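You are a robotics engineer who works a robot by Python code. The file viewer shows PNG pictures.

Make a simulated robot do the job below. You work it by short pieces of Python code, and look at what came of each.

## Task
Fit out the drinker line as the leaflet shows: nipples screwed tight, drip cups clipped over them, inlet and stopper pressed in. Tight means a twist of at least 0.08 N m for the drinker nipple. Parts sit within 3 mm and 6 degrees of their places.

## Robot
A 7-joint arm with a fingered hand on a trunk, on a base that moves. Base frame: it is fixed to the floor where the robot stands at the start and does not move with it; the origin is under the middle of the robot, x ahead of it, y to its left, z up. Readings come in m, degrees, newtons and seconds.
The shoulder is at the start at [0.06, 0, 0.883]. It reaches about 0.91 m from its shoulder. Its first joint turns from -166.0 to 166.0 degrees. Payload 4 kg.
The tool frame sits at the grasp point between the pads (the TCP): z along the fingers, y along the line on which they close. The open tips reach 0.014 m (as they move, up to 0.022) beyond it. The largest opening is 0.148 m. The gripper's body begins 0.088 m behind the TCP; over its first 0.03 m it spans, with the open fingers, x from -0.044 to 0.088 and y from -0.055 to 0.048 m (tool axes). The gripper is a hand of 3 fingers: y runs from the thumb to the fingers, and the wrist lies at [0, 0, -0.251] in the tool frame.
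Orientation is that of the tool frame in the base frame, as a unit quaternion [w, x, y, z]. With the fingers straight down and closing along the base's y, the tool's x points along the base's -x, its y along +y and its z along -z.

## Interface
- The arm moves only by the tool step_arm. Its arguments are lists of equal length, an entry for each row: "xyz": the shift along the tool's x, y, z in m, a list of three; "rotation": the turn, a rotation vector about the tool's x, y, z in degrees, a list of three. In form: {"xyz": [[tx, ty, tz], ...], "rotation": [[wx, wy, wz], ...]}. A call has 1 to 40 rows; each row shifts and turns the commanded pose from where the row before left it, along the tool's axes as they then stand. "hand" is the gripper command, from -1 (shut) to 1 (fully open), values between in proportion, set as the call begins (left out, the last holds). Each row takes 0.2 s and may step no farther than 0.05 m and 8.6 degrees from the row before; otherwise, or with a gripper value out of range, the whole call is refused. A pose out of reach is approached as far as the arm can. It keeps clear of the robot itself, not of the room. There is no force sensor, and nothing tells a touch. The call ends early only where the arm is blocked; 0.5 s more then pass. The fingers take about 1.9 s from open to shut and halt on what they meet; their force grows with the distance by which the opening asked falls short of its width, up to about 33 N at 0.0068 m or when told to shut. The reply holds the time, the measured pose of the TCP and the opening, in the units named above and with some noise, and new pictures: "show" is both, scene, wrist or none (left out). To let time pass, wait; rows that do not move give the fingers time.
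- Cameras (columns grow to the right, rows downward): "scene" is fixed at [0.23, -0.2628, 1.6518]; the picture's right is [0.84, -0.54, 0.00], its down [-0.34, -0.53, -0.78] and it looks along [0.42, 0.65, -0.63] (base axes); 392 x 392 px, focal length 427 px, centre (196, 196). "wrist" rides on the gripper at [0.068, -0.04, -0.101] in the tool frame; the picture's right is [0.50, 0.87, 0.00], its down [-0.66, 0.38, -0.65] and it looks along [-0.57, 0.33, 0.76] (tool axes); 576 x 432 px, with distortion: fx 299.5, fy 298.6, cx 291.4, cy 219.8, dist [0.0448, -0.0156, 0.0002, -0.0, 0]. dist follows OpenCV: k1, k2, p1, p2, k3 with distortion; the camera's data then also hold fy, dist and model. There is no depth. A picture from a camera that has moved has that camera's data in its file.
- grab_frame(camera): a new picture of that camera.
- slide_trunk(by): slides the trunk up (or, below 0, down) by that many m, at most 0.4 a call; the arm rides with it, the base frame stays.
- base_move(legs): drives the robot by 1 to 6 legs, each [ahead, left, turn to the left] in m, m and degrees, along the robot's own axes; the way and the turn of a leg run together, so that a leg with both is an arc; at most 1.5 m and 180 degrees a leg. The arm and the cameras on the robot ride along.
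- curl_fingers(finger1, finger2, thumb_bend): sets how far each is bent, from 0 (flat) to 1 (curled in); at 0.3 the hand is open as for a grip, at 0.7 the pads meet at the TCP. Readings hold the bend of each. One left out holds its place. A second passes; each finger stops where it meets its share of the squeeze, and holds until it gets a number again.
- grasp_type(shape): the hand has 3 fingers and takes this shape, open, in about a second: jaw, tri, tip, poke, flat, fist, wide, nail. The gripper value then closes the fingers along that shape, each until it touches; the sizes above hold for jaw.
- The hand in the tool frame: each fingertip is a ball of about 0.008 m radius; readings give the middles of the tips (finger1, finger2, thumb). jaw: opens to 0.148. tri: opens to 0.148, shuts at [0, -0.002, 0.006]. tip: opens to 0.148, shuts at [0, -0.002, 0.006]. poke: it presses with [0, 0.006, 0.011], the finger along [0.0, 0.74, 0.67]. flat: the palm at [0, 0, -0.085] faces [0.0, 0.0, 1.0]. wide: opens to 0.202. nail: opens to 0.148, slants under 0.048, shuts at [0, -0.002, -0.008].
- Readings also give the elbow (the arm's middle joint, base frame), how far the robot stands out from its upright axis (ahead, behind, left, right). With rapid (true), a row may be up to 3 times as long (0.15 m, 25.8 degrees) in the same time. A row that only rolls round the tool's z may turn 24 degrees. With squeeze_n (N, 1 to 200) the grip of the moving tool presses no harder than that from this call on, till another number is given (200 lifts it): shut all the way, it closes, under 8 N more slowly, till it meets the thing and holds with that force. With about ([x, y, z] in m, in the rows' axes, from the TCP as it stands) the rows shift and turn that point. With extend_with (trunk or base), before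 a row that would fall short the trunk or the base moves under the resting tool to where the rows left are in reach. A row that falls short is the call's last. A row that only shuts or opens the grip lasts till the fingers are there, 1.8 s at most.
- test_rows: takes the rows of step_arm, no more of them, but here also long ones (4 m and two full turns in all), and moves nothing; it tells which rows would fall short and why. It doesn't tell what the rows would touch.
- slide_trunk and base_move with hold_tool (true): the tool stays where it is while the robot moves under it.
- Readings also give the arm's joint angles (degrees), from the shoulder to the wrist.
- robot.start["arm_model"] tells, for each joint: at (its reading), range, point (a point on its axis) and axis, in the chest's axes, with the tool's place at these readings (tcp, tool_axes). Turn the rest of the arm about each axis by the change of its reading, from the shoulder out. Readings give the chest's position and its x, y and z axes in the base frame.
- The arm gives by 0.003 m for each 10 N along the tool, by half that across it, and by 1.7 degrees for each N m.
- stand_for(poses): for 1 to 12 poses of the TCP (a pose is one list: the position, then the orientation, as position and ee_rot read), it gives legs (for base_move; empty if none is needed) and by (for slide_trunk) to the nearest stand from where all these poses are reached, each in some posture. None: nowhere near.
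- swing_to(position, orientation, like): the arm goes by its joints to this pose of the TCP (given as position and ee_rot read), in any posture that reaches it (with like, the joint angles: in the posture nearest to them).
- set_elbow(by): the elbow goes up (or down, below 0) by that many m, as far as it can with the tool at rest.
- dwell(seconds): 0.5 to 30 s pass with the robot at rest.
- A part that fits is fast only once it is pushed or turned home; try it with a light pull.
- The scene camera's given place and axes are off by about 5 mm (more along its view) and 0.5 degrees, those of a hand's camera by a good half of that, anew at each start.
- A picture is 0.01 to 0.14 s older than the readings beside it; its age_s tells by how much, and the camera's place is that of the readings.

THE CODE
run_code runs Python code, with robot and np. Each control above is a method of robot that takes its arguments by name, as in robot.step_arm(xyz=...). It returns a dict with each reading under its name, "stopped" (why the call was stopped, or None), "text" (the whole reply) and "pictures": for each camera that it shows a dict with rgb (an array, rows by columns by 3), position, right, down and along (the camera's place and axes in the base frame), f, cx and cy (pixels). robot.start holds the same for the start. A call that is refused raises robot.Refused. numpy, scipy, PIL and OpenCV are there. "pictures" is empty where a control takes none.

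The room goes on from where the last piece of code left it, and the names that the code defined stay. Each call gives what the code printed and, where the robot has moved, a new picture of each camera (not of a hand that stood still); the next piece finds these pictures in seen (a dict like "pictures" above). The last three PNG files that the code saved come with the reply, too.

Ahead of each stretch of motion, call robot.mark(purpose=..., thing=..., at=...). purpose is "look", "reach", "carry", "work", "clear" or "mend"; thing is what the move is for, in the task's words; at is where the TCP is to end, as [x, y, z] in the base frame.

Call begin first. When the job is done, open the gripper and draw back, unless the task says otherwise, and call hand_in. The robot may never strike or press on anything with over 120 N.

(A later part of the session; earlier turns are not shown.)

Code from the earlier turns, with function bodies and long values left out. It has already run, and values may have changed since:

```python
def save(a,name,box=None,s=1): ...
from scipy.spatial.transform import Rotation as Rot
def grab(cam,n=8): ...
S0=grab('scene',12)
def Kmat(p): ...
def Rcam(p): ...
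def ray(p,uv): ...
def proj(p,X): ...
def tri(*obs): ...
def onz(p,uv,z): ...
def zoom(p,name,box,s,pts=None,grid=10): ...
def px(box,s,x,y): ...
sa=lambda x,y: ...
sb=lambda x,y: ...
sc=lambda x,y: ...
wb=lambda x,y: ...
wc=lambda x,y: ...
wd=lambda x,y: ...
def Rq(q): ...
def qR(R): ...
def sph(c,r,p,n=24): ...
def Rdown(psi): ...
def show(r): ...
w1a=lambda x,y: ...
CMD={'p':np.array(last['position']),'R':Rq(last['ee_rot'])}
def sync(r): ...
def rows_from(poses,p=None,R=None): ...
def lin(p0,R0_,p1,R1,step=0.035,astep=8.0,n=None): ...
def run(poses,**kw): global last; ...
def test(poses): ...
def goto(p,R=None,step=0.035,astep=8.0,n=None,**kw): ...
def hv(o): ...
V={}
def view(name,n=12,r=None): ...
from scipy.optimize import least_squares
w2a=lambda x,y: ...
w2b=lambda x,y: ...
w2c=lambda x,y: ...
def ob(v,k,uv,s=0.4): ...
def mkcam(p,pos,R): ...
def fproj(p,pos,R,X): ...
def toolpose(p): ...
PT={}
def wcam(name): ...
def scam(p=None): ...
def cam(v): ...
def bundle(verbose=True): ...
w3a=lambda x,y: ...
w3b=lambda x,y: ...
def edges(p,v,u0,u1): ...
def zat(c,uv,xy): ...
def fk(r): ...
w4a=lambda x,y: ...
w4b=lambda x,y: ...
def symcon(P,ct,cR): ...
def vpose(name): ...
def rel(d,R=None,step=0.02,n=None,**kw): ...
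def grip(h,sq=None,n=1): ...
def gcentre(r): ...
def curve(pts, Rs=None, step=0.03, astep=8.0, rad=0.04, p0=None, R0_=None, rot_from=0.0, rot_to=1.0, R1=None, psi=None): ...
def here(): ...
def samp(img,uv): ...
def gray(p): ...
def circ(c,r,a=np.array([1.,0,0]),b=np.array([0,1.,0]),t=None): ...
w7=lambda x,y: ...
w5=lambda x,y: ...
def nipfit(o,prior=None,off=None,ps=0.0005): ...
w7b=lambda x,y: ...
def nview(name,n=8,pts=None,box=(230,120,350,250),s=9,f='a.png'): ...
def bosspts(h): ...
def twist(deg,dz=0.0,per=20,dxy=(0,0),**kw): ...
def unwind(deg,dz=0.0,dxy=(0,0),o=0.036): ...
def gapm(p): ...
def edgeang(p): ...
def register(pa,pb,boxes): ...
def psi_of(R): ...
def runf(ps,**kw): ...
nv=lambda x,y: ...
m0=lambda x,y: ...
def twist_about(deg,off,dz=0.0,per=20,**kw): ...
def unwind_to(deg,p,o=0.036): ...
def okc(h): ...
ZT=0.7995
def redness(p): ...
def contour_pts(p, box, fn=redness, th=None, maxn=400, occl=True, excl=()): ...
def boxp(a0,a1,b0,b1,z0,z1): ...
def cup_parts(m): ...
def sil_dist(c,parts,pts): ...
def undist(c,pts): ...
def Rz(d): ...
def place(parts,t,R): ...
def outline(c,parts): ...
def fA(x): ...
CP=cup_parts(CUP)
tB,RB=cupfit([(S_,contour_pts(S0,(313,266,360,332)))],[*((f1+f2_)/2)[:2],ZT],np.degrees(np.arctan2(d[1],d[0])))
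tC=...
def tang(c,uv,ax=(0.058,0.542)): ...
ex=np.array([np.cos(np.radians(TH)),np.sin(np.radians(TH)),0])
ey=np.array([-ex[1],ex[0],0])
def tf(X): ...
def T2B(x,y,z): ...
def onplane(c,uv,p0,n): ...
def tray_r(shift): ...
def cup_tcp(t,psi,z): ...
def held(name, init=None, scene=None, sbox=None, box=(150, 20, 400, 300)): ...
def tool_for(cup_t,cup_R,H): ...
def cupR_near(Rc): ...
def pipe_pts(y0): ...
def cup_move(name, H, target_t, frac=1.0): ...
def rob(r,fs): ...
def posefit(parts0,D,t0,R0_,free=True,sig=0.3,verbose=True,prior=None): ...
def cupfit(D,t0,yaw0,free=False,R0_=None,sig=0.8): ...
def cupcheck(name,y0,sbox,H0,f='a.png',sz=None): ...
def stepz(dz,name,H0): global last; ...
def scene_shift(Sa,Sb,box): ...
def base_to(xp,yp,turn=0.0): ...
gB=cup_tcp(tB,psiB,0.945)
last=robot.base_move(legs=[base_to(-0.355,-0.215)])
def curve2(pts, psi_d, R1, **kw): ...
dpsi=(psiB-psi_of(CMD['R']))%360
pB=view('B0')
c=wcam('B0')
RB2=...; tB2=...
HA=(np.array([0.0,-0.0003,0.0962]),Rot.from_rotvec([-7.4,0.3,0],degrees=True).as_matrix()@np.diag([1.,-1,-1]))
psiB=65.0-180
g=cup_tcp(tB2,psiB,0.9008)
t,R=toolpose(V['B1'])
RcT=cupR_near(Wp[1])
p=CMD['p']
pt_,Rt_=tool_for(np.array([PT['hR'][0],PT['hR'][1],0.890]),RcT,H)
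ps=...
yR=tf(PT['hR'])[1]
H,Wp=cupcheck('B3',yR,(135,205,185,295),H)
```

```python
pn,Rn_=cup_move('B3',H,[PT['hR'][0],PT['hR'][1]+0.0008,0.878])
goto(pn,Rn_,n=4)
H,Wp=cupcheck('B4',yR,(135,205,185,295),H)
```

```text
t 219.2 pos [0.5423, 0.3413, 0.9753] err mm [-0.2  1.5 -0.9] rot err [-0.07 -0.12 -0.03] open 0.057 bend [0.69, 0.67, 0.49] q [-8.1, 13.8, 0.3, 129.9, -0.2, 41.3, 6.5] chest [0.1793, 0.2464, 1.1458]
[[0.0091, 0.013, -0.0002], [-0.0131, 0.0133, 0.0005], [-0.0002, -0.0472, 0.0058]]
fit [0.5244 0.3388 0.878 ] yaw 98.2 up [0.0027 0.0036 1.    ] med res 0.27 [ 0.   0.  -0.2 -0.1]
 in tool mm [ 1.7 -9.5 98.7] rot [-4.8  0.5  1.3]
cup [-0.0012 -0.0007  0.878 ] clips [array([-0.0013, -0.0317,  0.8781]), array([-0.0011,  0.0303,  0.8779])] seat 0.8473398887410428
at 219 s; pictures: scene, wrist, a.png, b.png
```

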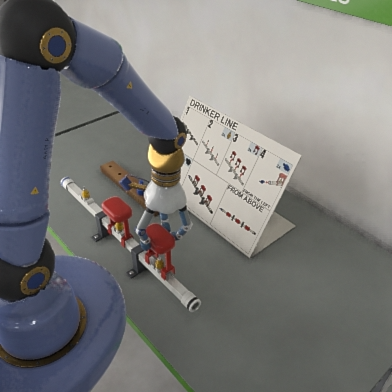

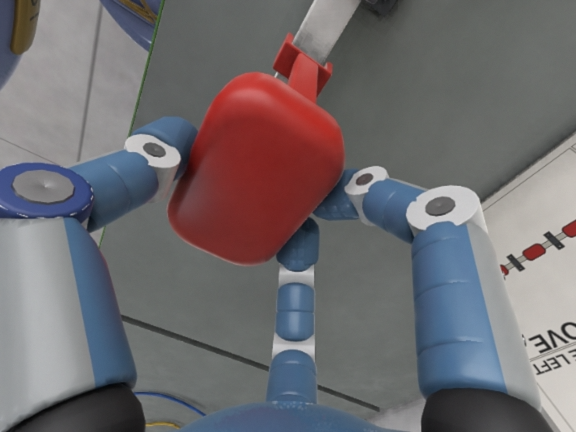

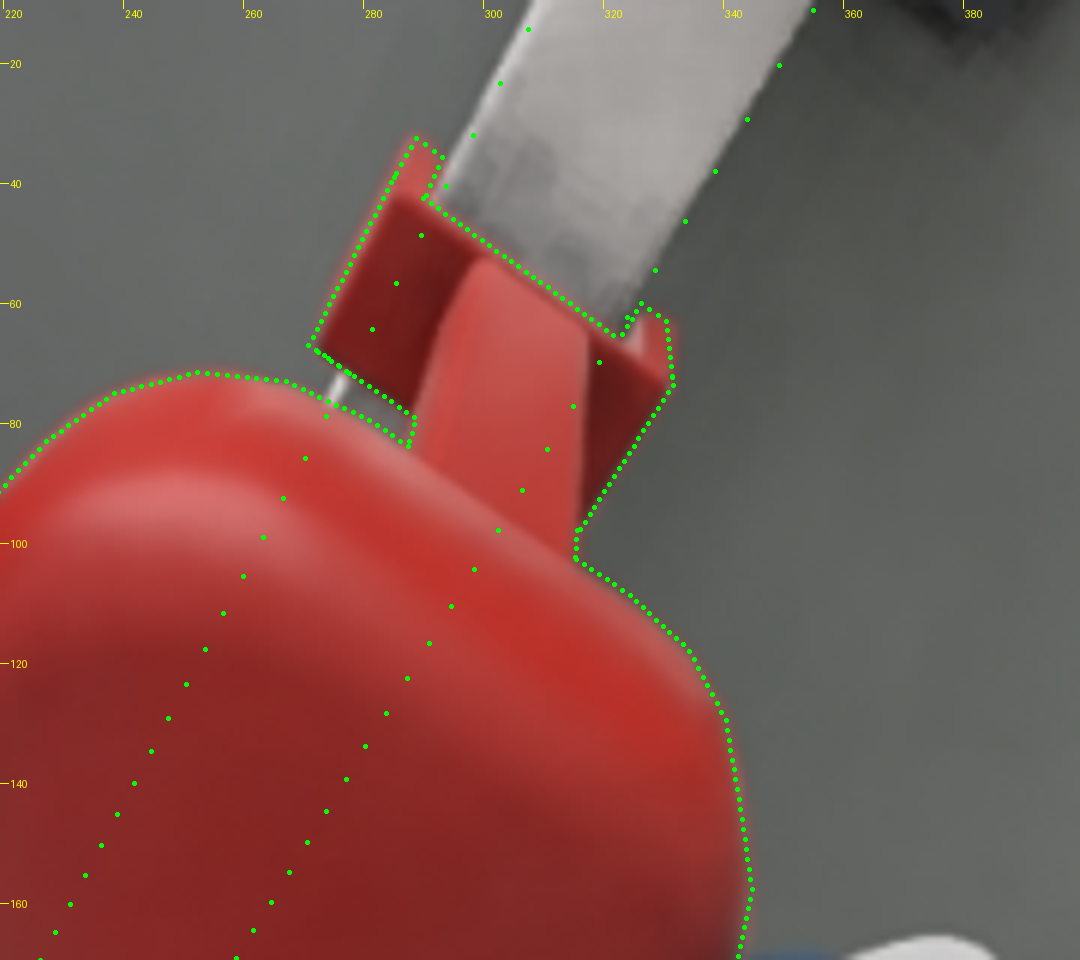

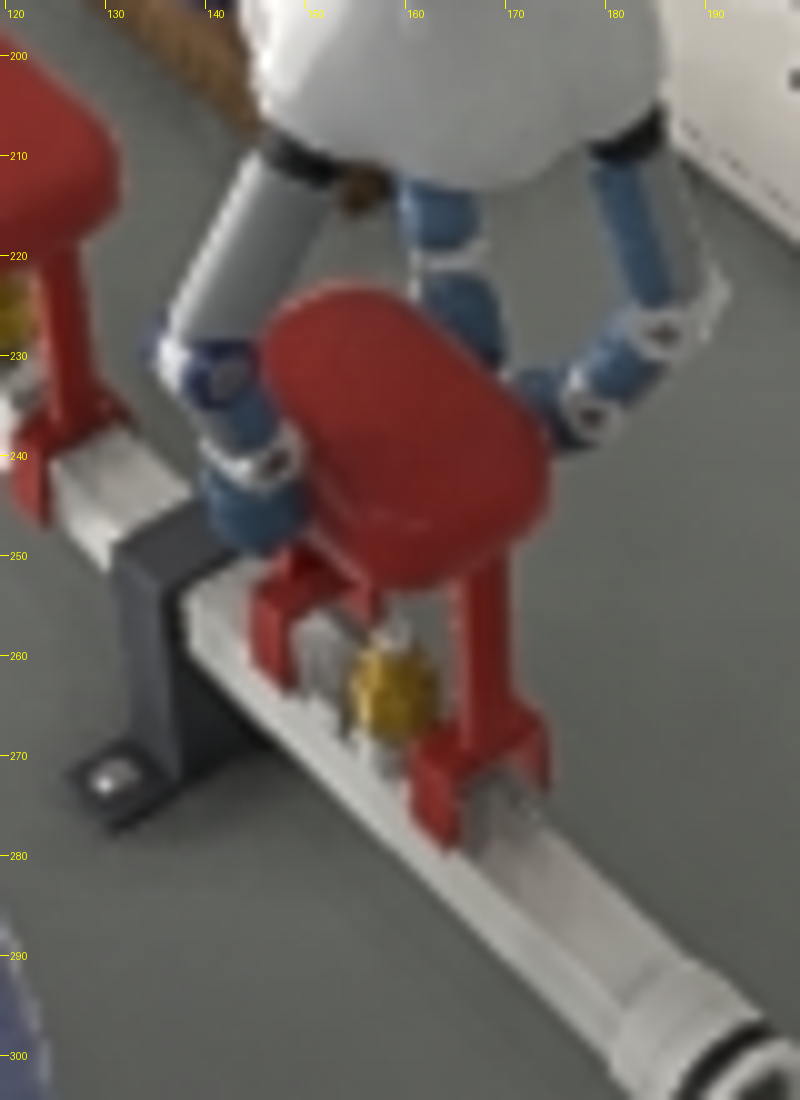

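```python
p=CMD['p']+ex*0.0005+ey*0.0005
run([(p+[0,0,-z],CMD['R']) for z in (0.003,0.008,0.013,0.018,0.021)])
H,Wp=cupcheck('B5',yR,(135,205,185,295),H)
```

```text
t 220.6 pos [0.5433, 0.3423, 0.9544] err mm [ 0.4  1.9 -0.8] rot err [-0.07 -0.12 -0.03] open 0.057 bend [0.69, 0.67, 0.48] q [-8.3, 16.9, 0.3, 130.6, -0.2, 37.6, 6.7] chest [0.1795, 0.2464, 1.1458]
[[0.0091, 0.013, -0.0002], [-0.0131, 0.0133, 0.0005], [-0.0002, -0.0472, 0.0058]]
fit [0.5249 0.3405 0.8571] yaw 98.2 up [0.0041 0.005  1.    ] med res 0.25 [ 0.   0.  -0.2 -0.1]
 in tool mm [ 1.6 -9.8 98.7] rot [-4.7  0.4  1.3]
cup [-0.0005  0.001   0.8571] clips [array([-0.0006, -0.03  ,  0.8572]), array([-0.0003,  0.032 ,  0.857 ])] seat 0.8473398887410428
at 221 s; pictures: scene, wrist, a.png, b.png
```

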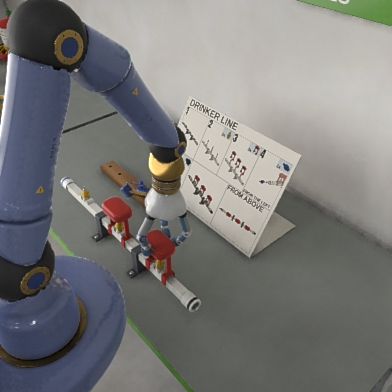

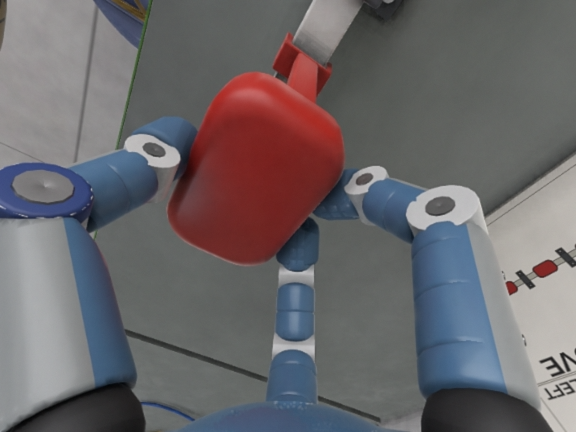

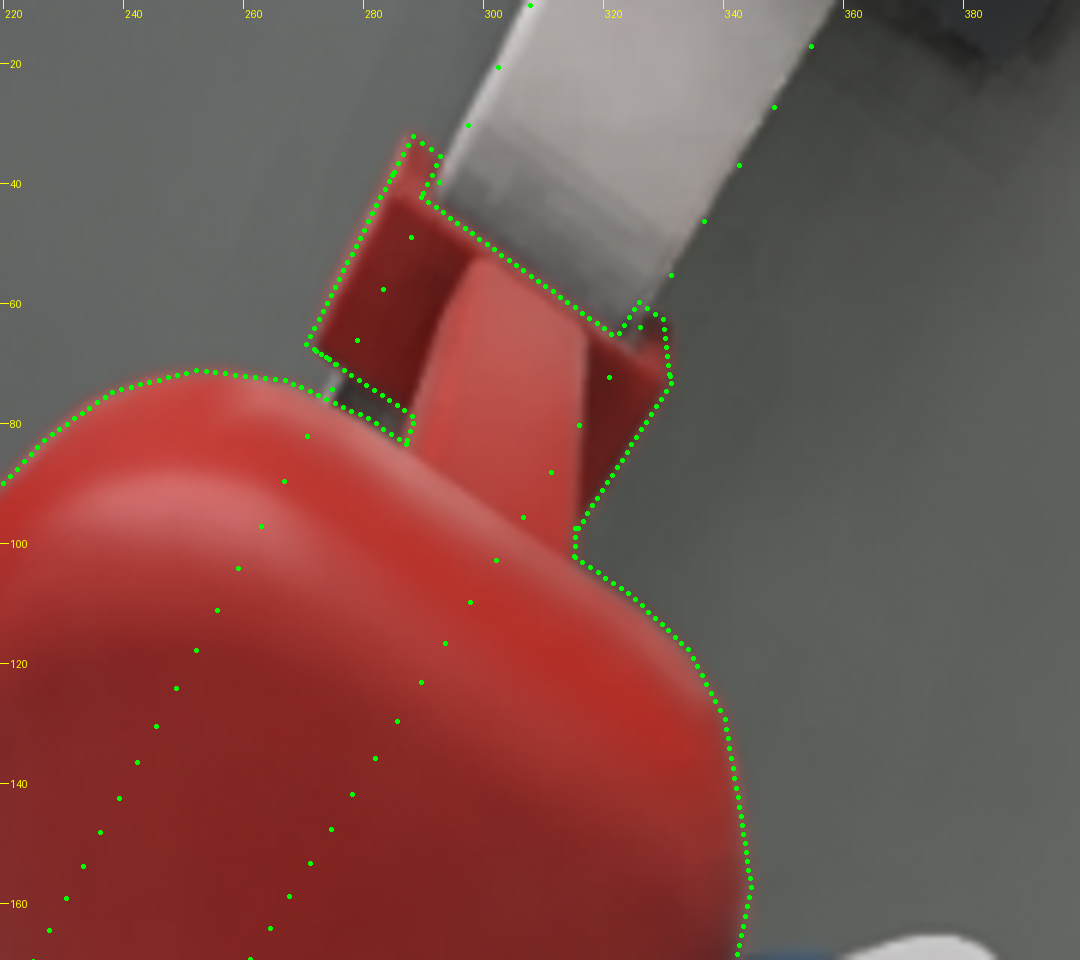

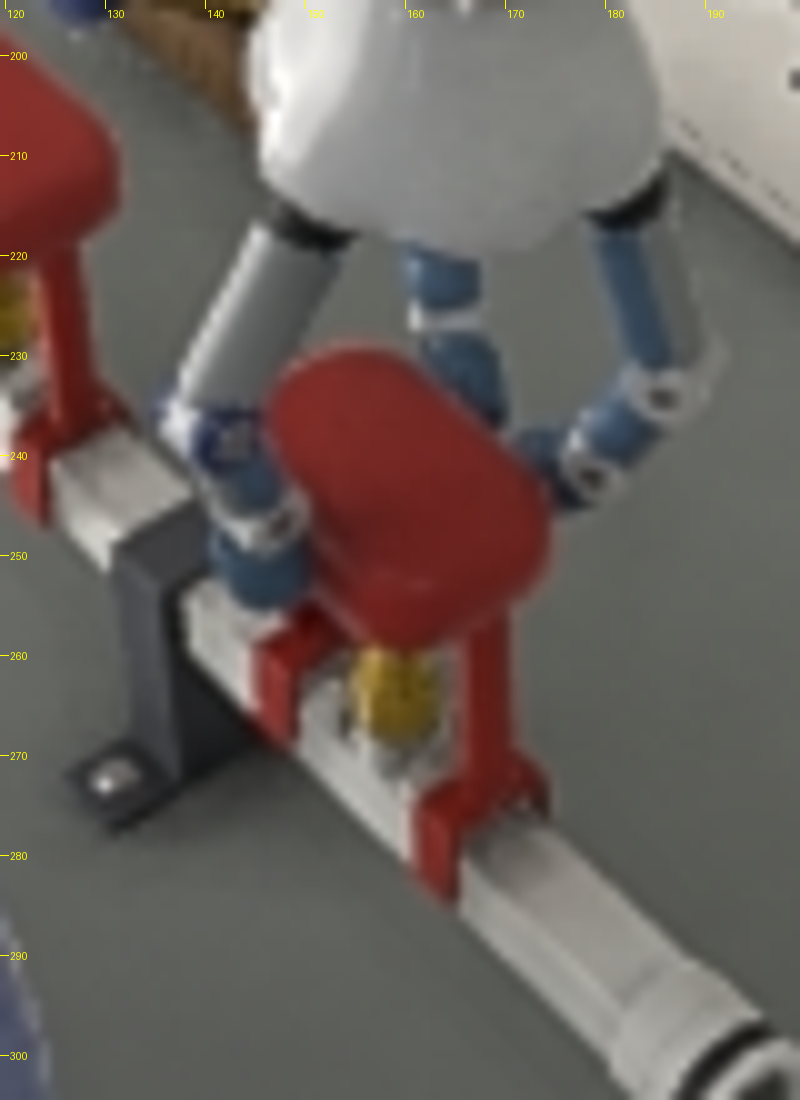

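```python
robot.mark(purpose='work',thing='drip cup',at=(CMD['p']+[0,0,-0.009]).tolist())
p=CMD['p']-ey*0.0008; z0=p[2]-(0.8571-0.8487)
run([(p+[0,0,-z],CMD['R']) for z in (0.003,0.006,0.009,0.012,0.0145,0.0168)])
H2,Wp=cupcheck('B6',yR,(135,205,185,295),H,f='c.png'); Sa=grab('scene',14)
rel([0,0,z0+0.0022-CMD['p'][2]],n=3)
H2,Wp=cupcheck('B7',yR,(135,205,185,295),H); Sb=grab('scene',14)
print('near clip px',scene_shift(Sa,Sb,(158,268,178,290)),'tray',scene_shift(Sa,Sb,(163,248,178,262)))
```

```text
t 222.3 pos [0.542, 0.3414, 0.9428] err mm [-1.1  1.8  4.4] rot err [-0.24  0.75 -0.2 ] open 0.0568 bend [0.71, 0.7, 0.48] q [-8.0, 19.1, 0.3, 130.3, -0.1, 36.7, 6.4] chest [0.179, 0.2473, 1.1454]
[[0.0059, 0.015, -0.0014], [-0.0077, 0.0142, -0.0016], [-0.0005, -0.0458, 0.0054]]
fit [0.5247 0.3391 0.849 ] yaw 98.2 up [-0.0001  0.0089  1.    ] med res 0.28 [ 0.   0.  -0.2 -0.1]
 in tool mm [ 1.4 -7.1 95.7] rot [-5.8  0.2  1.2]
cup [-0.0009 -0.0003  0.849 ] clips [array([-0.001 , -0.0313,  0.8493]), array([-0.0008,  0.0307,  0.8488])] seat 0.8473398887410428
t 223.3 pos [0.5405, 0.3407, 0.9458] err mm [-2.6  1.1 -3.2] rot err [-0.13  0.52 -0.2 ] open 0.0549 bend [0.7, 0.69, 0.49] q [-8.1, 18.2, 0.3, 130.9, -0.1, 36.5, 6.5] chest [0.1791, 0.2472, 1.1453]
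[[0.0061, 0.0161, -0.0011], [-0.0081, 0.016, -0.001], [0.0003, -0.0448, 0.0049]]
fit [0.5247 0.3385 0.8495] yaw 98.2 up [0.0019 0.008  1.    ] med res 0.25 [ 0.   0.  -0.1 -0. ]
 in tool mm [ 1.5 -6.2 97.7] rot [-5.4  0.2  1.2]
cup [-0.0009 -0.0009  0.8495] clips [array([-0.0011, -0.0319,  0.8497]), array([-0.0008,  0.0301,  0.8493])] seat 0.8473398887410428
near clip px [-0.0177 -0.0494] tray [0.0249 0.0039]
at 223 s; pictures: scene, wrist, c.png, a.png, b.png
```

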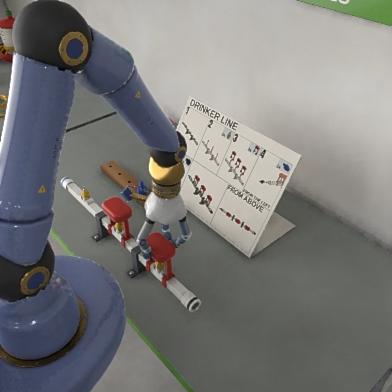

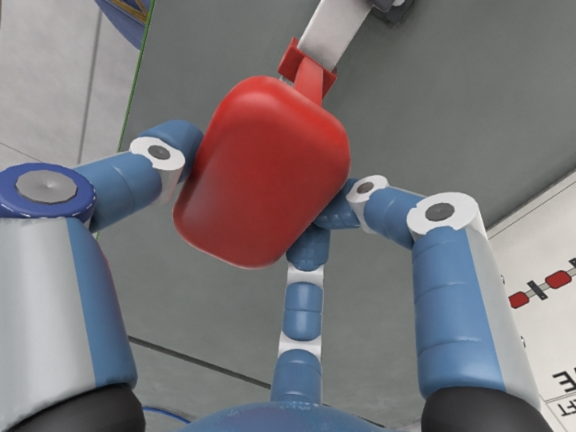

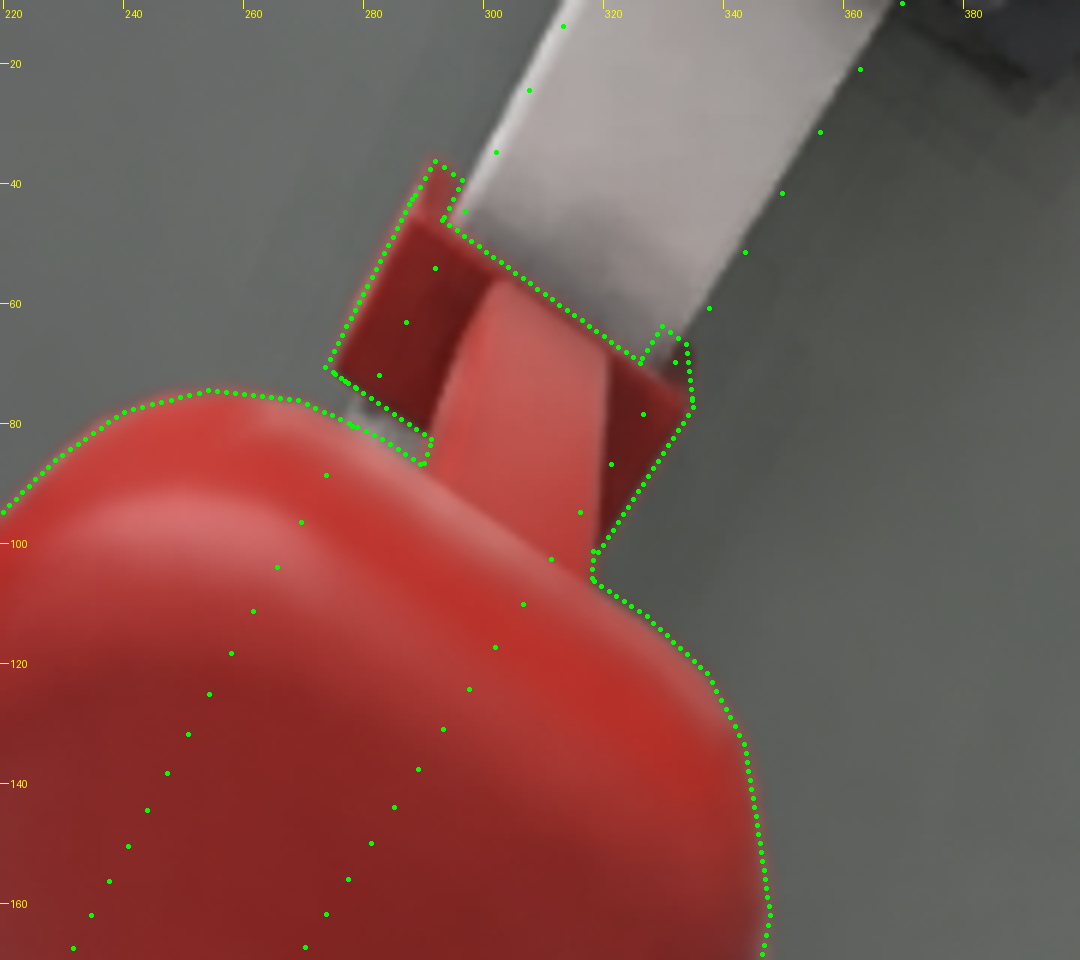

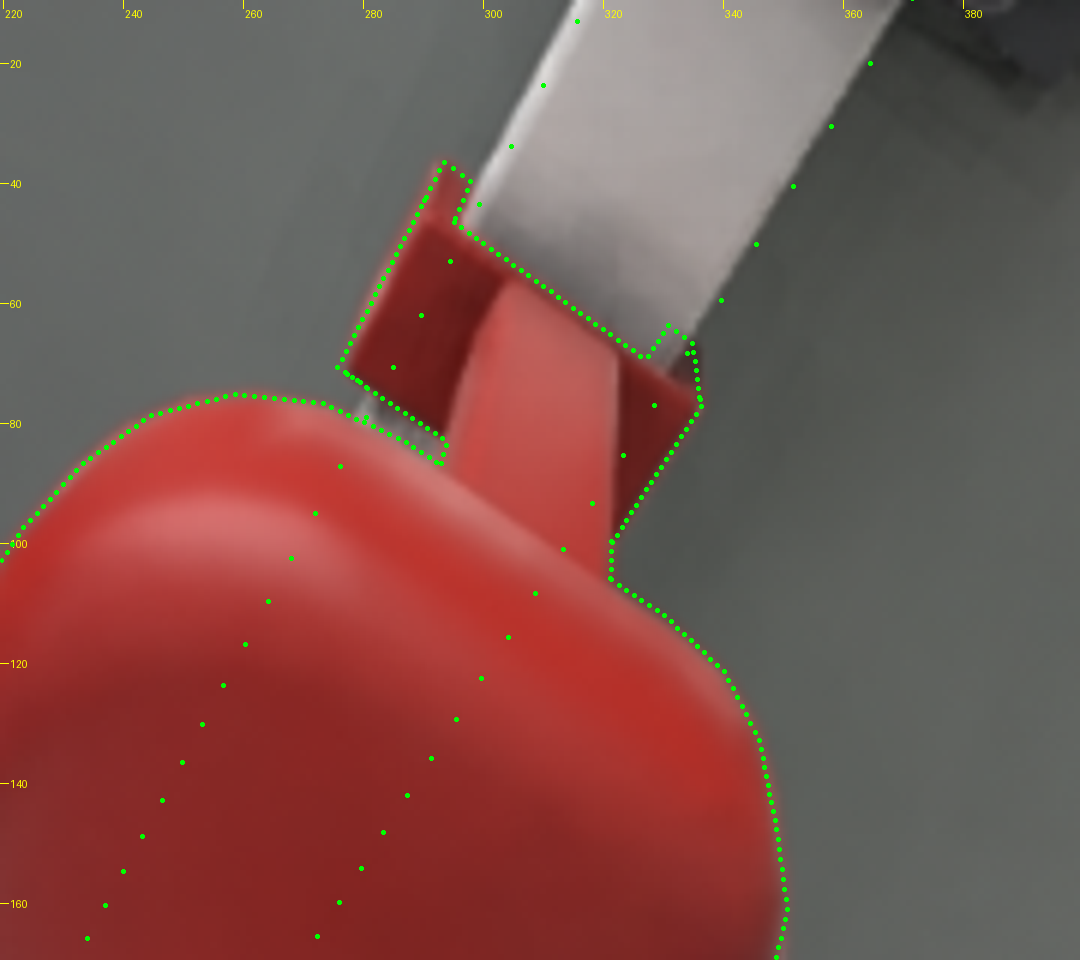

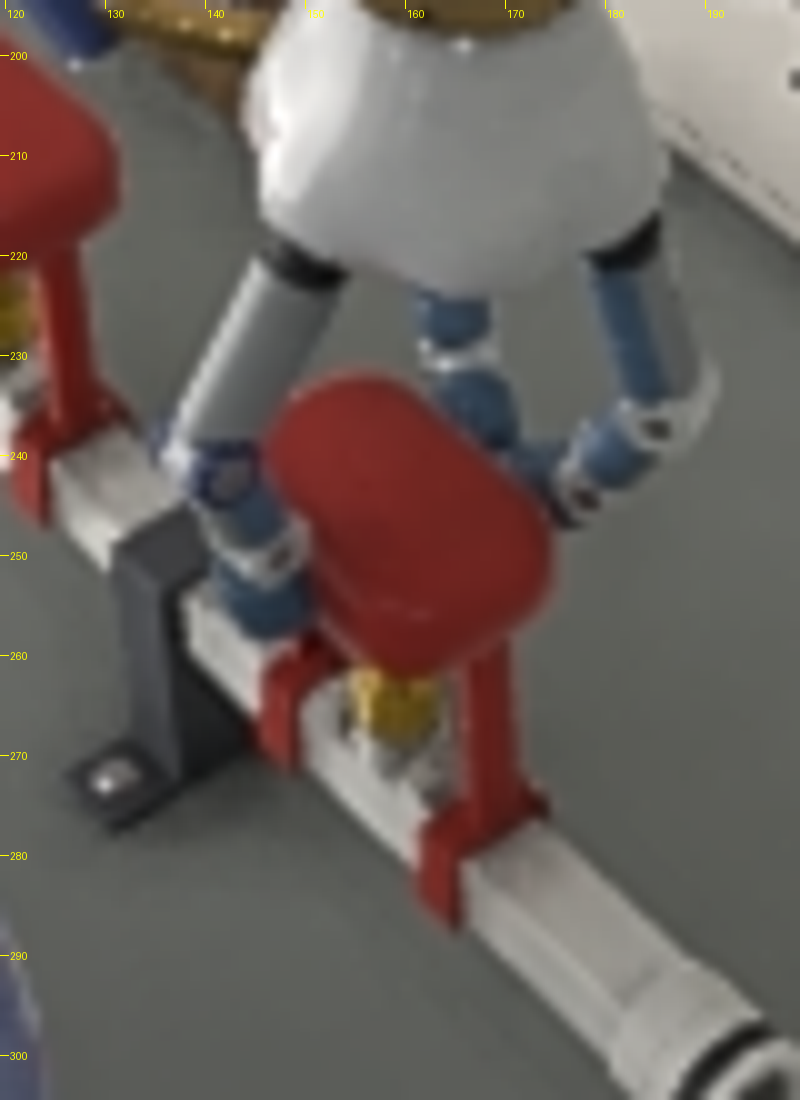

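```python
robot.mark(purpose='clear',thing='drip cup',at=(CMD['p']+[0,0,0.06]).tolist())
p=CMD['p']+[0,0,-0.003]
run([(p,CMD['R'])]*3,hand=-1,squeeze_n=3); print(last['fingertips'])
grip(hv(0.098))
Sb=grab('scene',12); print('near clip px',scene_shift(Sa,Sb,(158,268,178,290)))
zoom(Sb,'a.png',(0,230,200,392),6,grid=20)
c=wcam('W1')
for uv in [(329,54),(324,63),(336,60),(351,69)]: print('leg',tf(onz(c,uv,0)))
for uv in [(135,140),(165,121),(296,228),(391,281)]: print('wall foot',tf(onz(scam(),uv,ZT)))
print('wall',[tf(onz(wcam('W2'),uv,ZT)) for uv in [(140,325),(250,359),(400,407)]])
print('leaflet top',tri((scam(),(190,96.5)),(wcam('W0'),(336,420))) if False else [tf(onplane(scam(),uv,T2B(0,yy,0),ey)) for uv,yy in [((189.5,96),0.1735),((301,155),-0.243)]])
```

```text
t 224.4 pos [0.5396, 0.3415, 0.9454] err mm [-3.5  1.9 -0.6] rot err [-0.03  0.12 -0.36] open 0.0607 bend [0.63, 0.61, 0.49] q [-8.1, 18.1, 0.3, 131.0, -0.1, 36.3, 6.6] chest [0.1787, 0.2469, 1.1456]
[[0.0156, 0.017, 0.0035], [-0.0213, 0.017, 0.0043], [0.0003, -0.0468, 0.0053]]
t 226.0 pos [0.5426, 0.34, 0.9458] err mm [-0.5  0.4 -0.2] rot err [ 0.   -0.04 -0.03] open 0.0989 bend [0.44, 0.44, 0.43] q [-8.1, 18.2, 0.3, 131.0, -0.2, 35.8, 6.5] chest [0.1793, 0.2469, 1.1455]
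[[0.0485, 0.0275, 0.0062], [-0.0489, 0.0285, 0.0055], [-0.0003, -0.0583, 0.0065]]
near clip px [-0.0516 -0.0349]
leg [-0.0658  0.5949  0.    ]
leg [-0.0326  0.5953  0.    ]
leg [-0.0622  0.6283  0.    ]
leg [-0.0646  0.6947  0.    ]
wall foot [0.3431 0.4311 0.7995]
wall foot [0.5132 0.4694 0.7995]
wall foot [ 0.4224 -0.2545  0.7995]
wall foot [ 0.4512 -0.5329  0.7995]
wall [array([0.5443, 0.2922, 0.7995]), array([0.5511, 0.5493, 0.7995]), array([0.5609, 1.071 , 0.7995])]
leaflet top [array([0.3886, 0.1735, 1.0589]), array([ 0.3926, -0.243 ,  1.0578])]
at 226 s; pictures: scene, wrist, a.png
```

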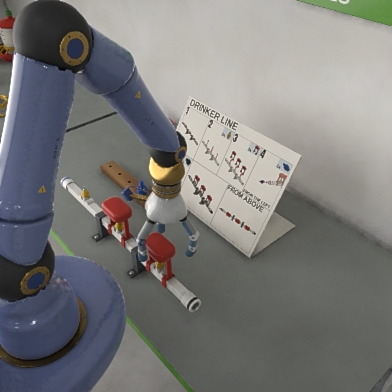

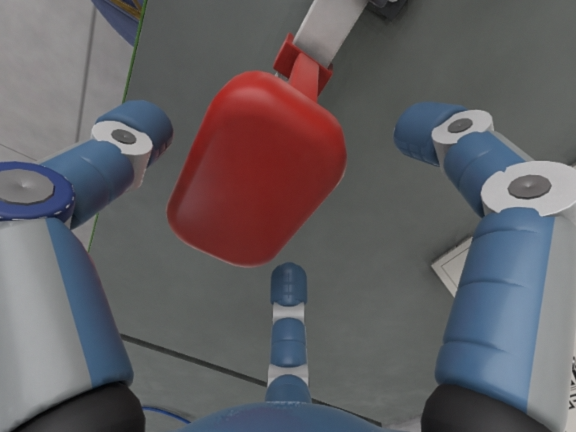

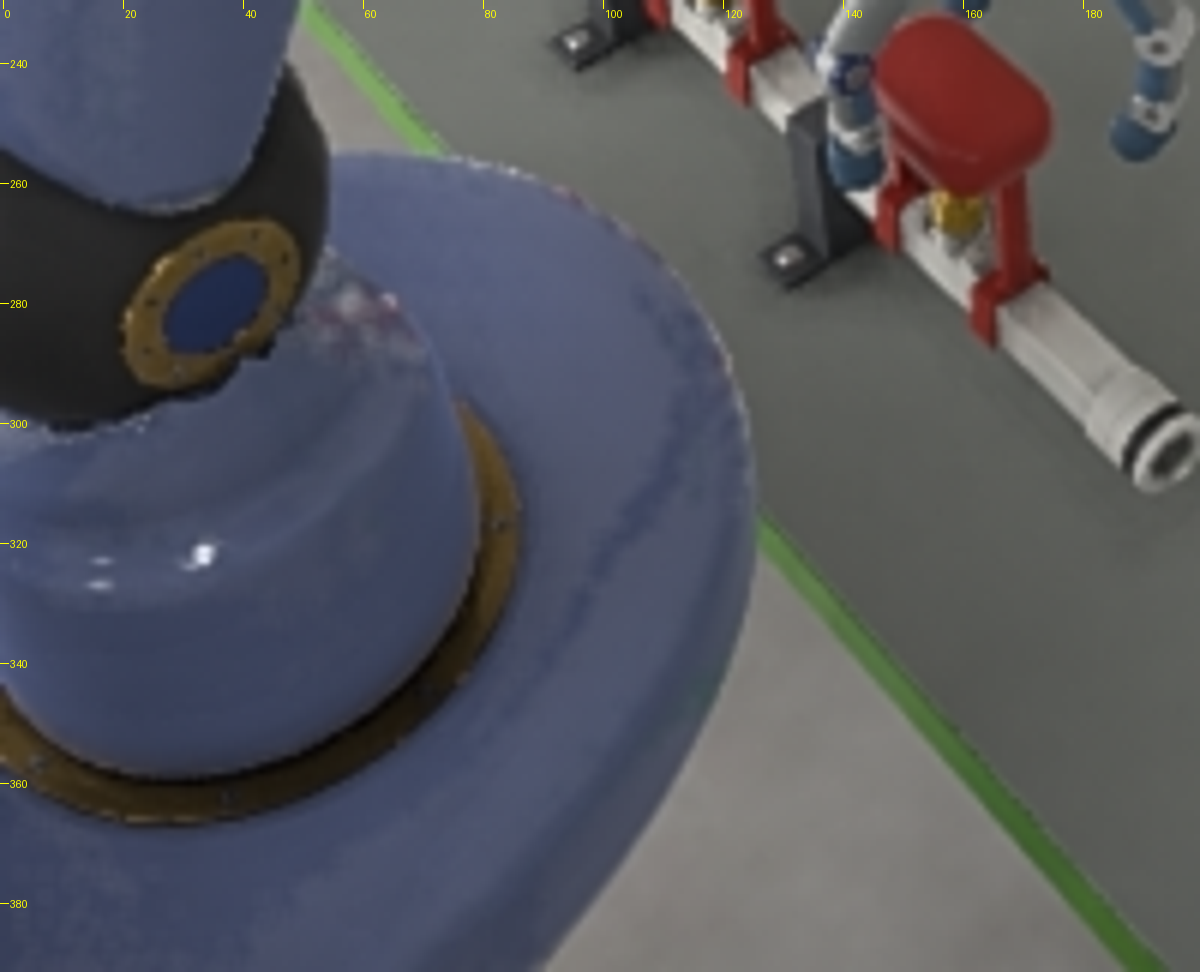

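```python
def chestray(c,uv,cp,h):
    o,v=ray(c,uv); R=Rz(h); return R.T@(o-np.array(cp)),R.T@v
S_=scam(); rays=[]
for uv in [(29,255),(22,235),(10,224),(20,290),(8,307)]: rays.append(chestray(S_,uv,[0.0585,0.5425,1.0823],7.9))
for uv in [(60,254.5),(90,259),(112,276),(124,305),(122,335),(108,365),(90,391)]: rays.append(chestray(S_,uv,[0.1793,0.2469,1.1455],7.5))
for uv in [(312,360),(325,328),(360,312),(570,385)]: rays.append(chestray(wcam('W16'),uv,[0.0569,0.5408,1.0816],7.9))
for uv in [(358,360),(368,320),(385,300),(500,262),(380,400)]: rays.append(chestray(wcam('M0'),uv,[0.0593,0.5408,1.082],7.9))
for uv in [(364,360),(380,315),(420,290),(450,280),(380,405)]: rays.append(chestray(wcam('A10'),uv,[0.056,0.5405,1.148],7.9))
for uv in [(348,315),(360,272),(400,247),(370,368),(410,402),(540,229)]: rays.append(chestray(wcam('A3'),uv,[0.0579,0.5414,1.0824],7.9))
tt_=np.linspace(0.05,1.3,1500)[:,None]
def fe(x):
    out=[]
    for o,v in rays:
        P=(o+tt_*v-[x[0],0,x[1]])/x[2:5]; out.append((((P[:,0]**2+P[:,1]**2)**(x[5]/2)+np.abs(P[:,2])**x[5]).min()**(1/x[5])-1)*0.18)
    return np.array(out)
s=least_squares(fe,[0.02,-0.22,0.2,0.18,0.15,2.0],loss='soft_l1',f_scale=0.005); x=s.x; print(x,np.round(s.fun*1e3))
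for z in(0.77,0.80,0.83,0.86,0.9,0.95):
    u=abs((z-1.146-x[1])/x[4]); print(z,round(x[0]+x[2]*max(0,1-u**x[5])**(1/x[5]),3))
```

```text
[-736.8395   -0.1943  737.0923    7.3788    3.641     2.2671] [-0. -0. -0. -0. -0.  0. -0. -0. -0. -0. -0. -0.  0.  0.  0. -0.  0.  0.  0. -0.  0.  0.  0.  0. -0.  0.  0.  0. -0.  0. -0. -0.]
0.77 -0.111
0.8 0.011
0.83 0.106
0.86 0.176
0.9 0.232
0.95 0.253
at 226 s; pictures: none, as the robot has not moved
```

```python
def fe(x):
    out=[]
    for o,v in rays:
        P=(o+tt_*v-[x[0],0,x[1]])/x[2:5]; out.append((((P[:,0]**2+P[:,1]**2)**(x[5]/2)+np.abs(P[:,2])**x[5]).min()**(1/x[5])-1)*np.cbrt(x[2]*x[3]*x[4]))
    return np.array(out)
s=least_squares(fe,[0.02,-0.22,0.2,0.18,0.15,2.2],bounds=([-0.05,-0.4,0.1,0.1,0.05,1.8],[0.1,-0.1,0.3,0.3,0.3,5]),loss='soft_l1',f_scale=0.005); x=s.x; print(x,np.round(s.fun*1e3))
for z in(0.74,0.77,0.80,0.83,0.86,0.9,0.95):
    u=abs((z-1.146-x[1])/x[4]); print(z,round(x[0]+x[2]*max(0,1-u**x[5])**(1/x[5]),3))
zoom(V['A10'],'a.png',(300,20,576,432),3,grid=50)
```

```text
[-0.0369 -0.1931  0.3     0.1561  0.05    5.    ] [-17. -16.  -9.  -6.   0.   9.  -3. -17. -18. -14.  -9.  -5.  22.  25.  17. -21.   8.   2.   1.   2.   2.   7.   3.   1.   2.   2.   6.   1.  -3.
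   5.   7.  -1.]
0.74 -0.037
0.77 -0.037
0.8 -0.037
0.83 -0.037
0.86 -0.037
0.9 -0.037
0.95 0.263
at 226 s; pictures: a.png
```

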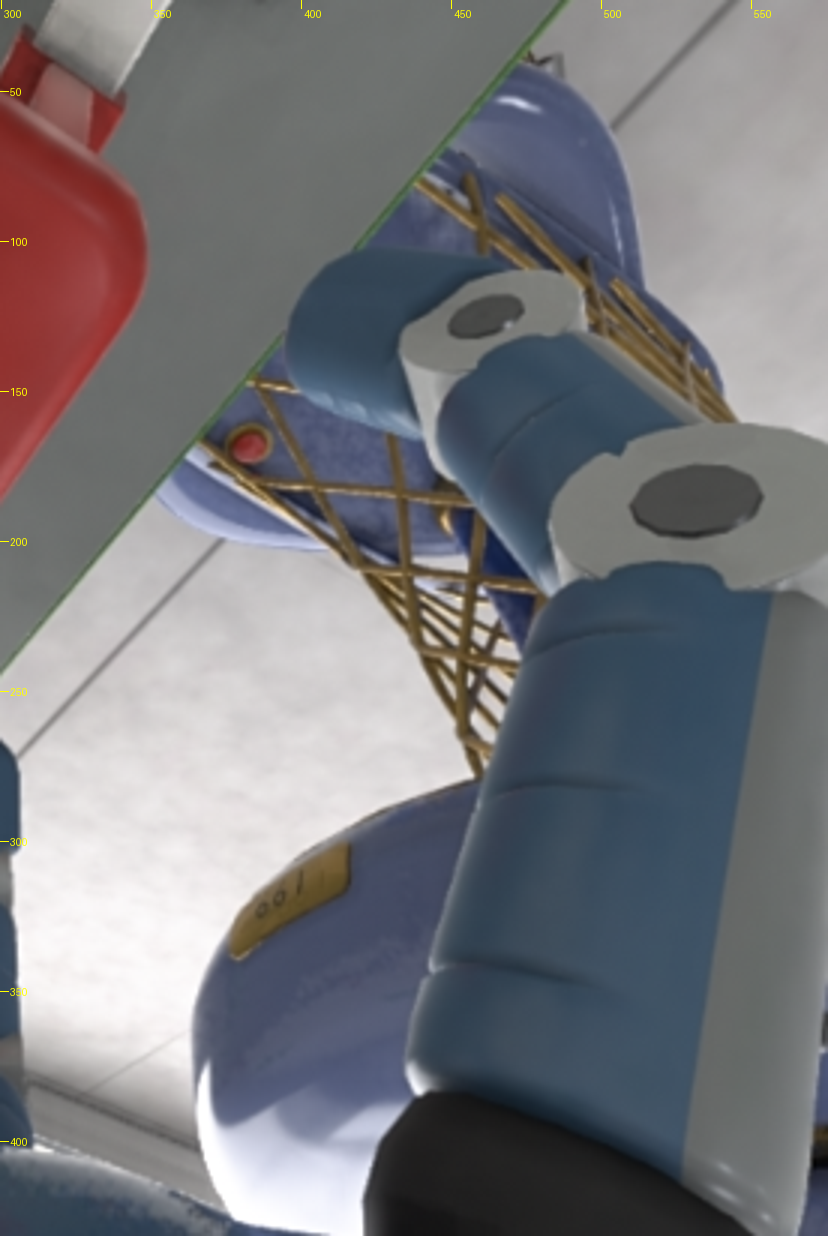

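```python
for nm,cp,uvs in [('A3',[0.0579,0.5414,1.0824],[(360,272),(400,247),(480,229),(540,229)]),('M0',[0.0593,0.5408,1.082],[(385,300),(480,263),(560,262)]),('R0',[0.0575,0.5411,1.0824],[(505,295),(570,285)]),('A10',[0.056,0.5405,1.148],[(420,290),(455,279)])]:
    for uv in uvs:
        o,v=chestray(wcam(nm),uv,cp,7.9); print(nm,uv,[np.round(o+v*(xx-o[0])/v[0]+[0,0,1.146],3).tolist() for xx in(0.22,0.19,0.15)])
def ctri(L):
    A=np.zeros((3,3));b=np.zeros(3)
    for o,v in L: Mx=np.eye(3)-np.outer(v,v);A+=Mx;b+=Mx@o
    return np.linalg.solve(A,b)+[0,0,1.146]
print('label',ctri([chestray(wcam('A3'),(375,275),[0.0579,0.5414,1.0824],7.9),chestray(wcam('M0'),(385,316),[0.0593,0.5408,1.082],7.9),chestray(wcam('W7'),(506,230),[0.0586,0.5425,1.0823],7.9),chestray(wcam('A10'),(397,319),[0.056,0.5405,1.148],7.9),chestray(wcam('W16'),(392,325),[0.0569,0.5408,1.0816],7.9)]))
for yy in(0.19,0.22,0.25):
  for xx in(-0.30,-0.31,-0.32):
    sh=np.array([xx+0.06,yy]); gC=tf(cup_tcp(tC,-0.6,0.9)); print(yy,xx,round(np.linalg.norm(gC[:2]-sh),3),round(np.linalg.norm(tf(cup_tcp(tC,179.4,0.9))[:2]-sh),3),end=' | ')
```

```text
A3 (360, 272) [[0.22, 0.064, 0.882], [0.19, 0.093, 0.846], [0.15, 0.131, 0.8]]
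A3 (400, 247) [[0.22, -0.008, 0.894], [0.19, 0.012, 0.861], [0.15, 0.038, 0.816]]
A3 (480, 229) [[0.22, -0.092, 0.942], [0.19, -0.083, 0.915], [0.15, -0.071, 0.879]]
A3 (540, 229) [[0.22, -0.127, 0.976], [0.19, -0.122, 0.953], [0.15, -0.116, 0.922]]
M0 (385, 300) [[0.22, 0.04, 0.889], [0.19, 0.064, 0.864], [0.15, 0.097, 0.831]]
M0 (480, 263) [[0.22, -0.073, 0.915], [0.19, -0.062, 0.894], [0.15, -0.048, 0.865]]
M0 (560, 262) [[0.22, -0.12, 0.949], [0.19, -0.115, 0.931], [0.15, -0.108, 0.908]]
R0 (505, 295) [[0.22, -0.137, 0.93], [0.19, -0.109, 0.908], [0.15, -0.073, 0.879]]
R0 (570, 285) [[0.22, -0.19, 0.959], [0.19, -0.17, 0.941], [0.15, -0.143, 0.916]]
A10 (420, 290) [[0.22, 0.004, 0.885], [0.19, 0.026, 0.855], [0.15, 0.056, 0.815]]
A10 (455, 279) [[0.22, -0.037, 0.898], [0.19, -0.02, 0.87], [0.15, 0.002, 0.832]]
label [0.2207 0.0423 0.9052]
0.19 -0.3 0.646 0.64 | 0.19 -0.31 0.656 0.65 | 0.19 -0.32 0.665 0.66 | 0.22 -0.3 0.64 0.635 | 0.22 -0.31 0.65 0.645 | 0.22 -0.32 0.66 0.655 | 0.25 -0.3 0.635 0.631 | 0.25 -0.31 0.645 0.641 | 0.25 -0.32 0.655 0.651 |
at 226 s; pictures: none, as the robot has not moved
```

```python
psiC=-0.6; gC=cup_tcp(tC,psiC,0.945)
here(); p=CMD['p']
run(curve([[p[0],p[1],0.995],p+ex*0.04+ey*0.02+[0,0,0.075]],rad=0.025,rot_from=0.4,R1=Rdown(-68),step=0.028))
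robot.mark(purpose='reach',thing='drip cup',at=cup_tcp(tC,psiC,0.901).tolist())
last=robot.base_move(legs=[base_to(-0.294,0.21)]); show(last); sync(last)
print(tf([*last['robot x, y, heading'][:2],0]),tf(last['position']))
view('C_',10); S2=grab('scene',12)
ps=curve([[gC[0],gC[1],0.985],gC],R1=Rdown(psiC),rad=0.05,rot_to=0.9,astep=8.2)
test(ps+[(cup_tcp(tC,psiC,0.9008),Rdown(psiC))])
zoom(S2,'a.png',(50,150,220,320),7)
```

```text
t 227.9 pos [0.5802, 0.365, 1.0202] err mm [ 1.  -0.7 -0.6] rot err [ 0.16  0.03 -0.24] open 0.0982 bend [0.44, 0.44, 0.43] q [-7.8, 10.8, 2.8, 123.3, -0.6, 45.8, -3.4] chest [0.1792, 0.2469, 1.1455]
{'stopped': None, 'clock': 231.0, 'position': [0.5795, 0.7823, 1.0198], 'ee_rot': [-0.001, 0.561, 0.828, 0.001], 'opening': 0.0982, 'bend': [0.44, 0.44, 0.43], 'joint angles': [-7.8, 10.8, 2.8, 123.3, -0.6, 45.8, -3.4], 'elbow': [0.3366, 0.7007, 1.4663], 'robot x, y, heading': [0.1754, 0.668, 7.1], 'stands out': [0.474, 0.35, 0.338, 0.322], 'trunk travel left (down, up)': [-0.581, 0.009]}
[-0.298   0.2064  0.    ] [0.1186 0.26   1.0198]
every row is in reach
fingertips at the last pose, as now bent (base frame): [[0.789, 0.922, 0.895], [0.887, 0.921, 0.895], [0.837, 0.836, 0.895]]
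at 231 s; pictures: scene, wrist, a.png
```

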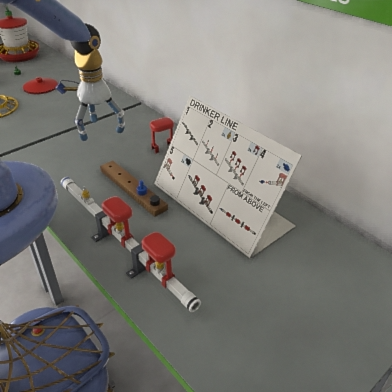

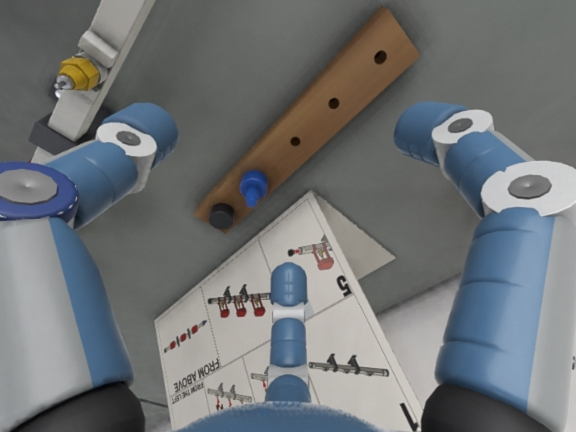

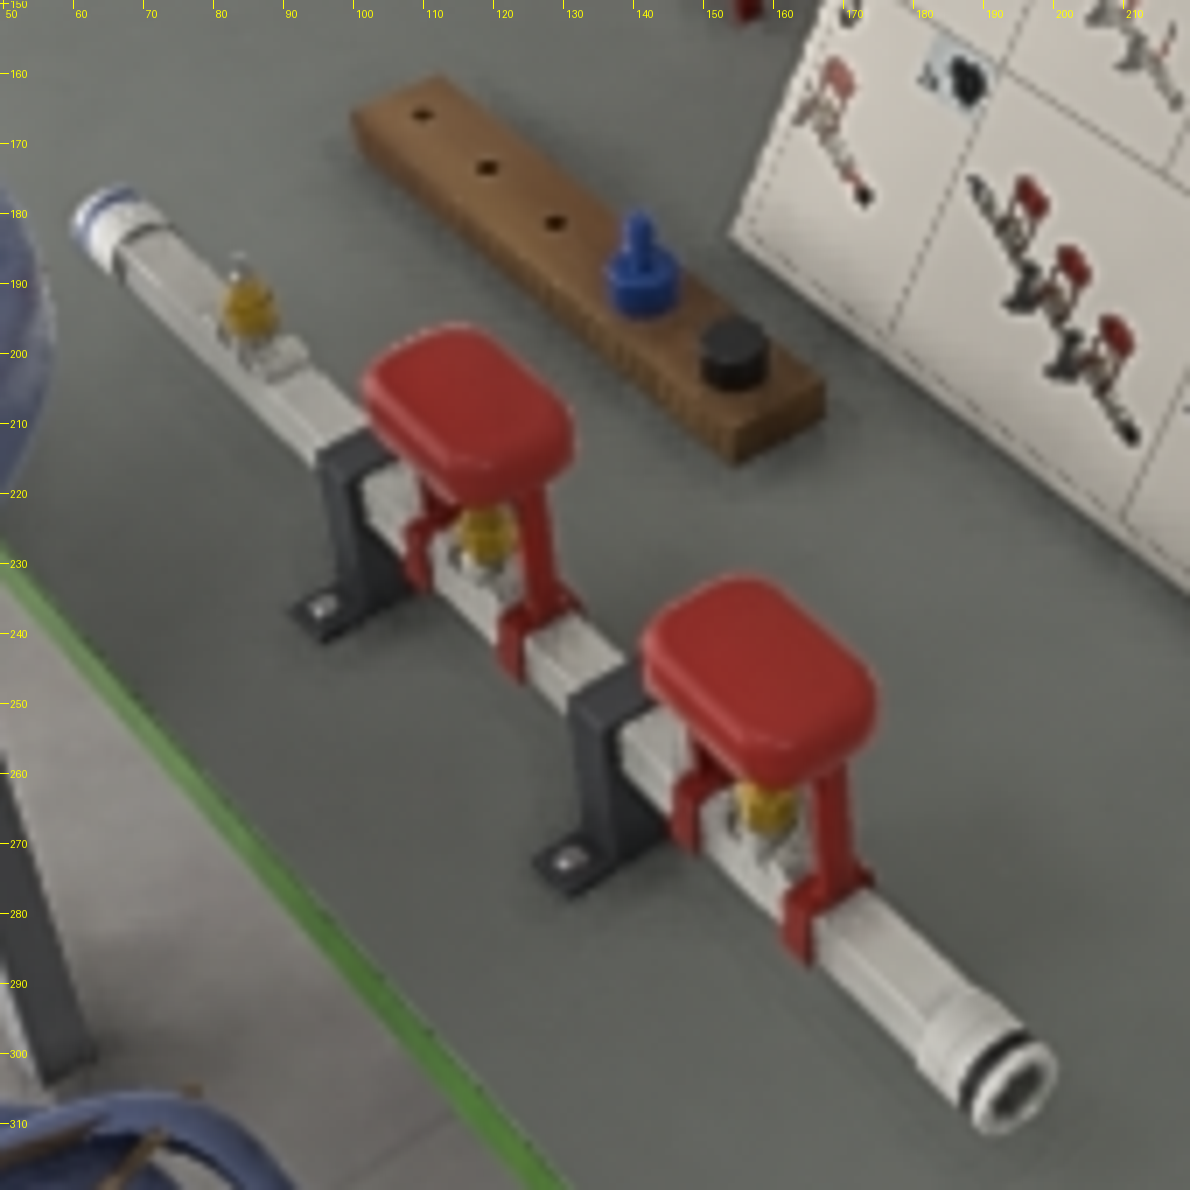

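```python
run(ps)
pC=view('C0'); c=wcam('C0')
tC2,RC2=cupfit([(c,contour_pts(pC,(150,5,400,300),maxn=500))],tC,-0.6,sig=0.1)
zoom(pC,'a.png',(120,0,460,300),4,outline(c,place(CP,tC2,RC2)),grid=20)
```

```text
t 234.2 pos [0.8372, 0.8935, 0.9447] err mm [-0.4  0.4 -0.3] rot err [ 0.11 -0.12 -0.2 ] open 0.0988 bend [0.44, 0.44, 0.43] q [-7.4, 64.1, 14.6, 45.0, -13.8, 72.0, -63.7] chest [0.1807, 0.6651, 1.145]
fit [0.837  0.885  0.7995] yaw -0.7 up [-0.  0.  1.] med res 0.27 [ 0. -0.]
at 234 s; pictures: scene, wrist, a.png
```

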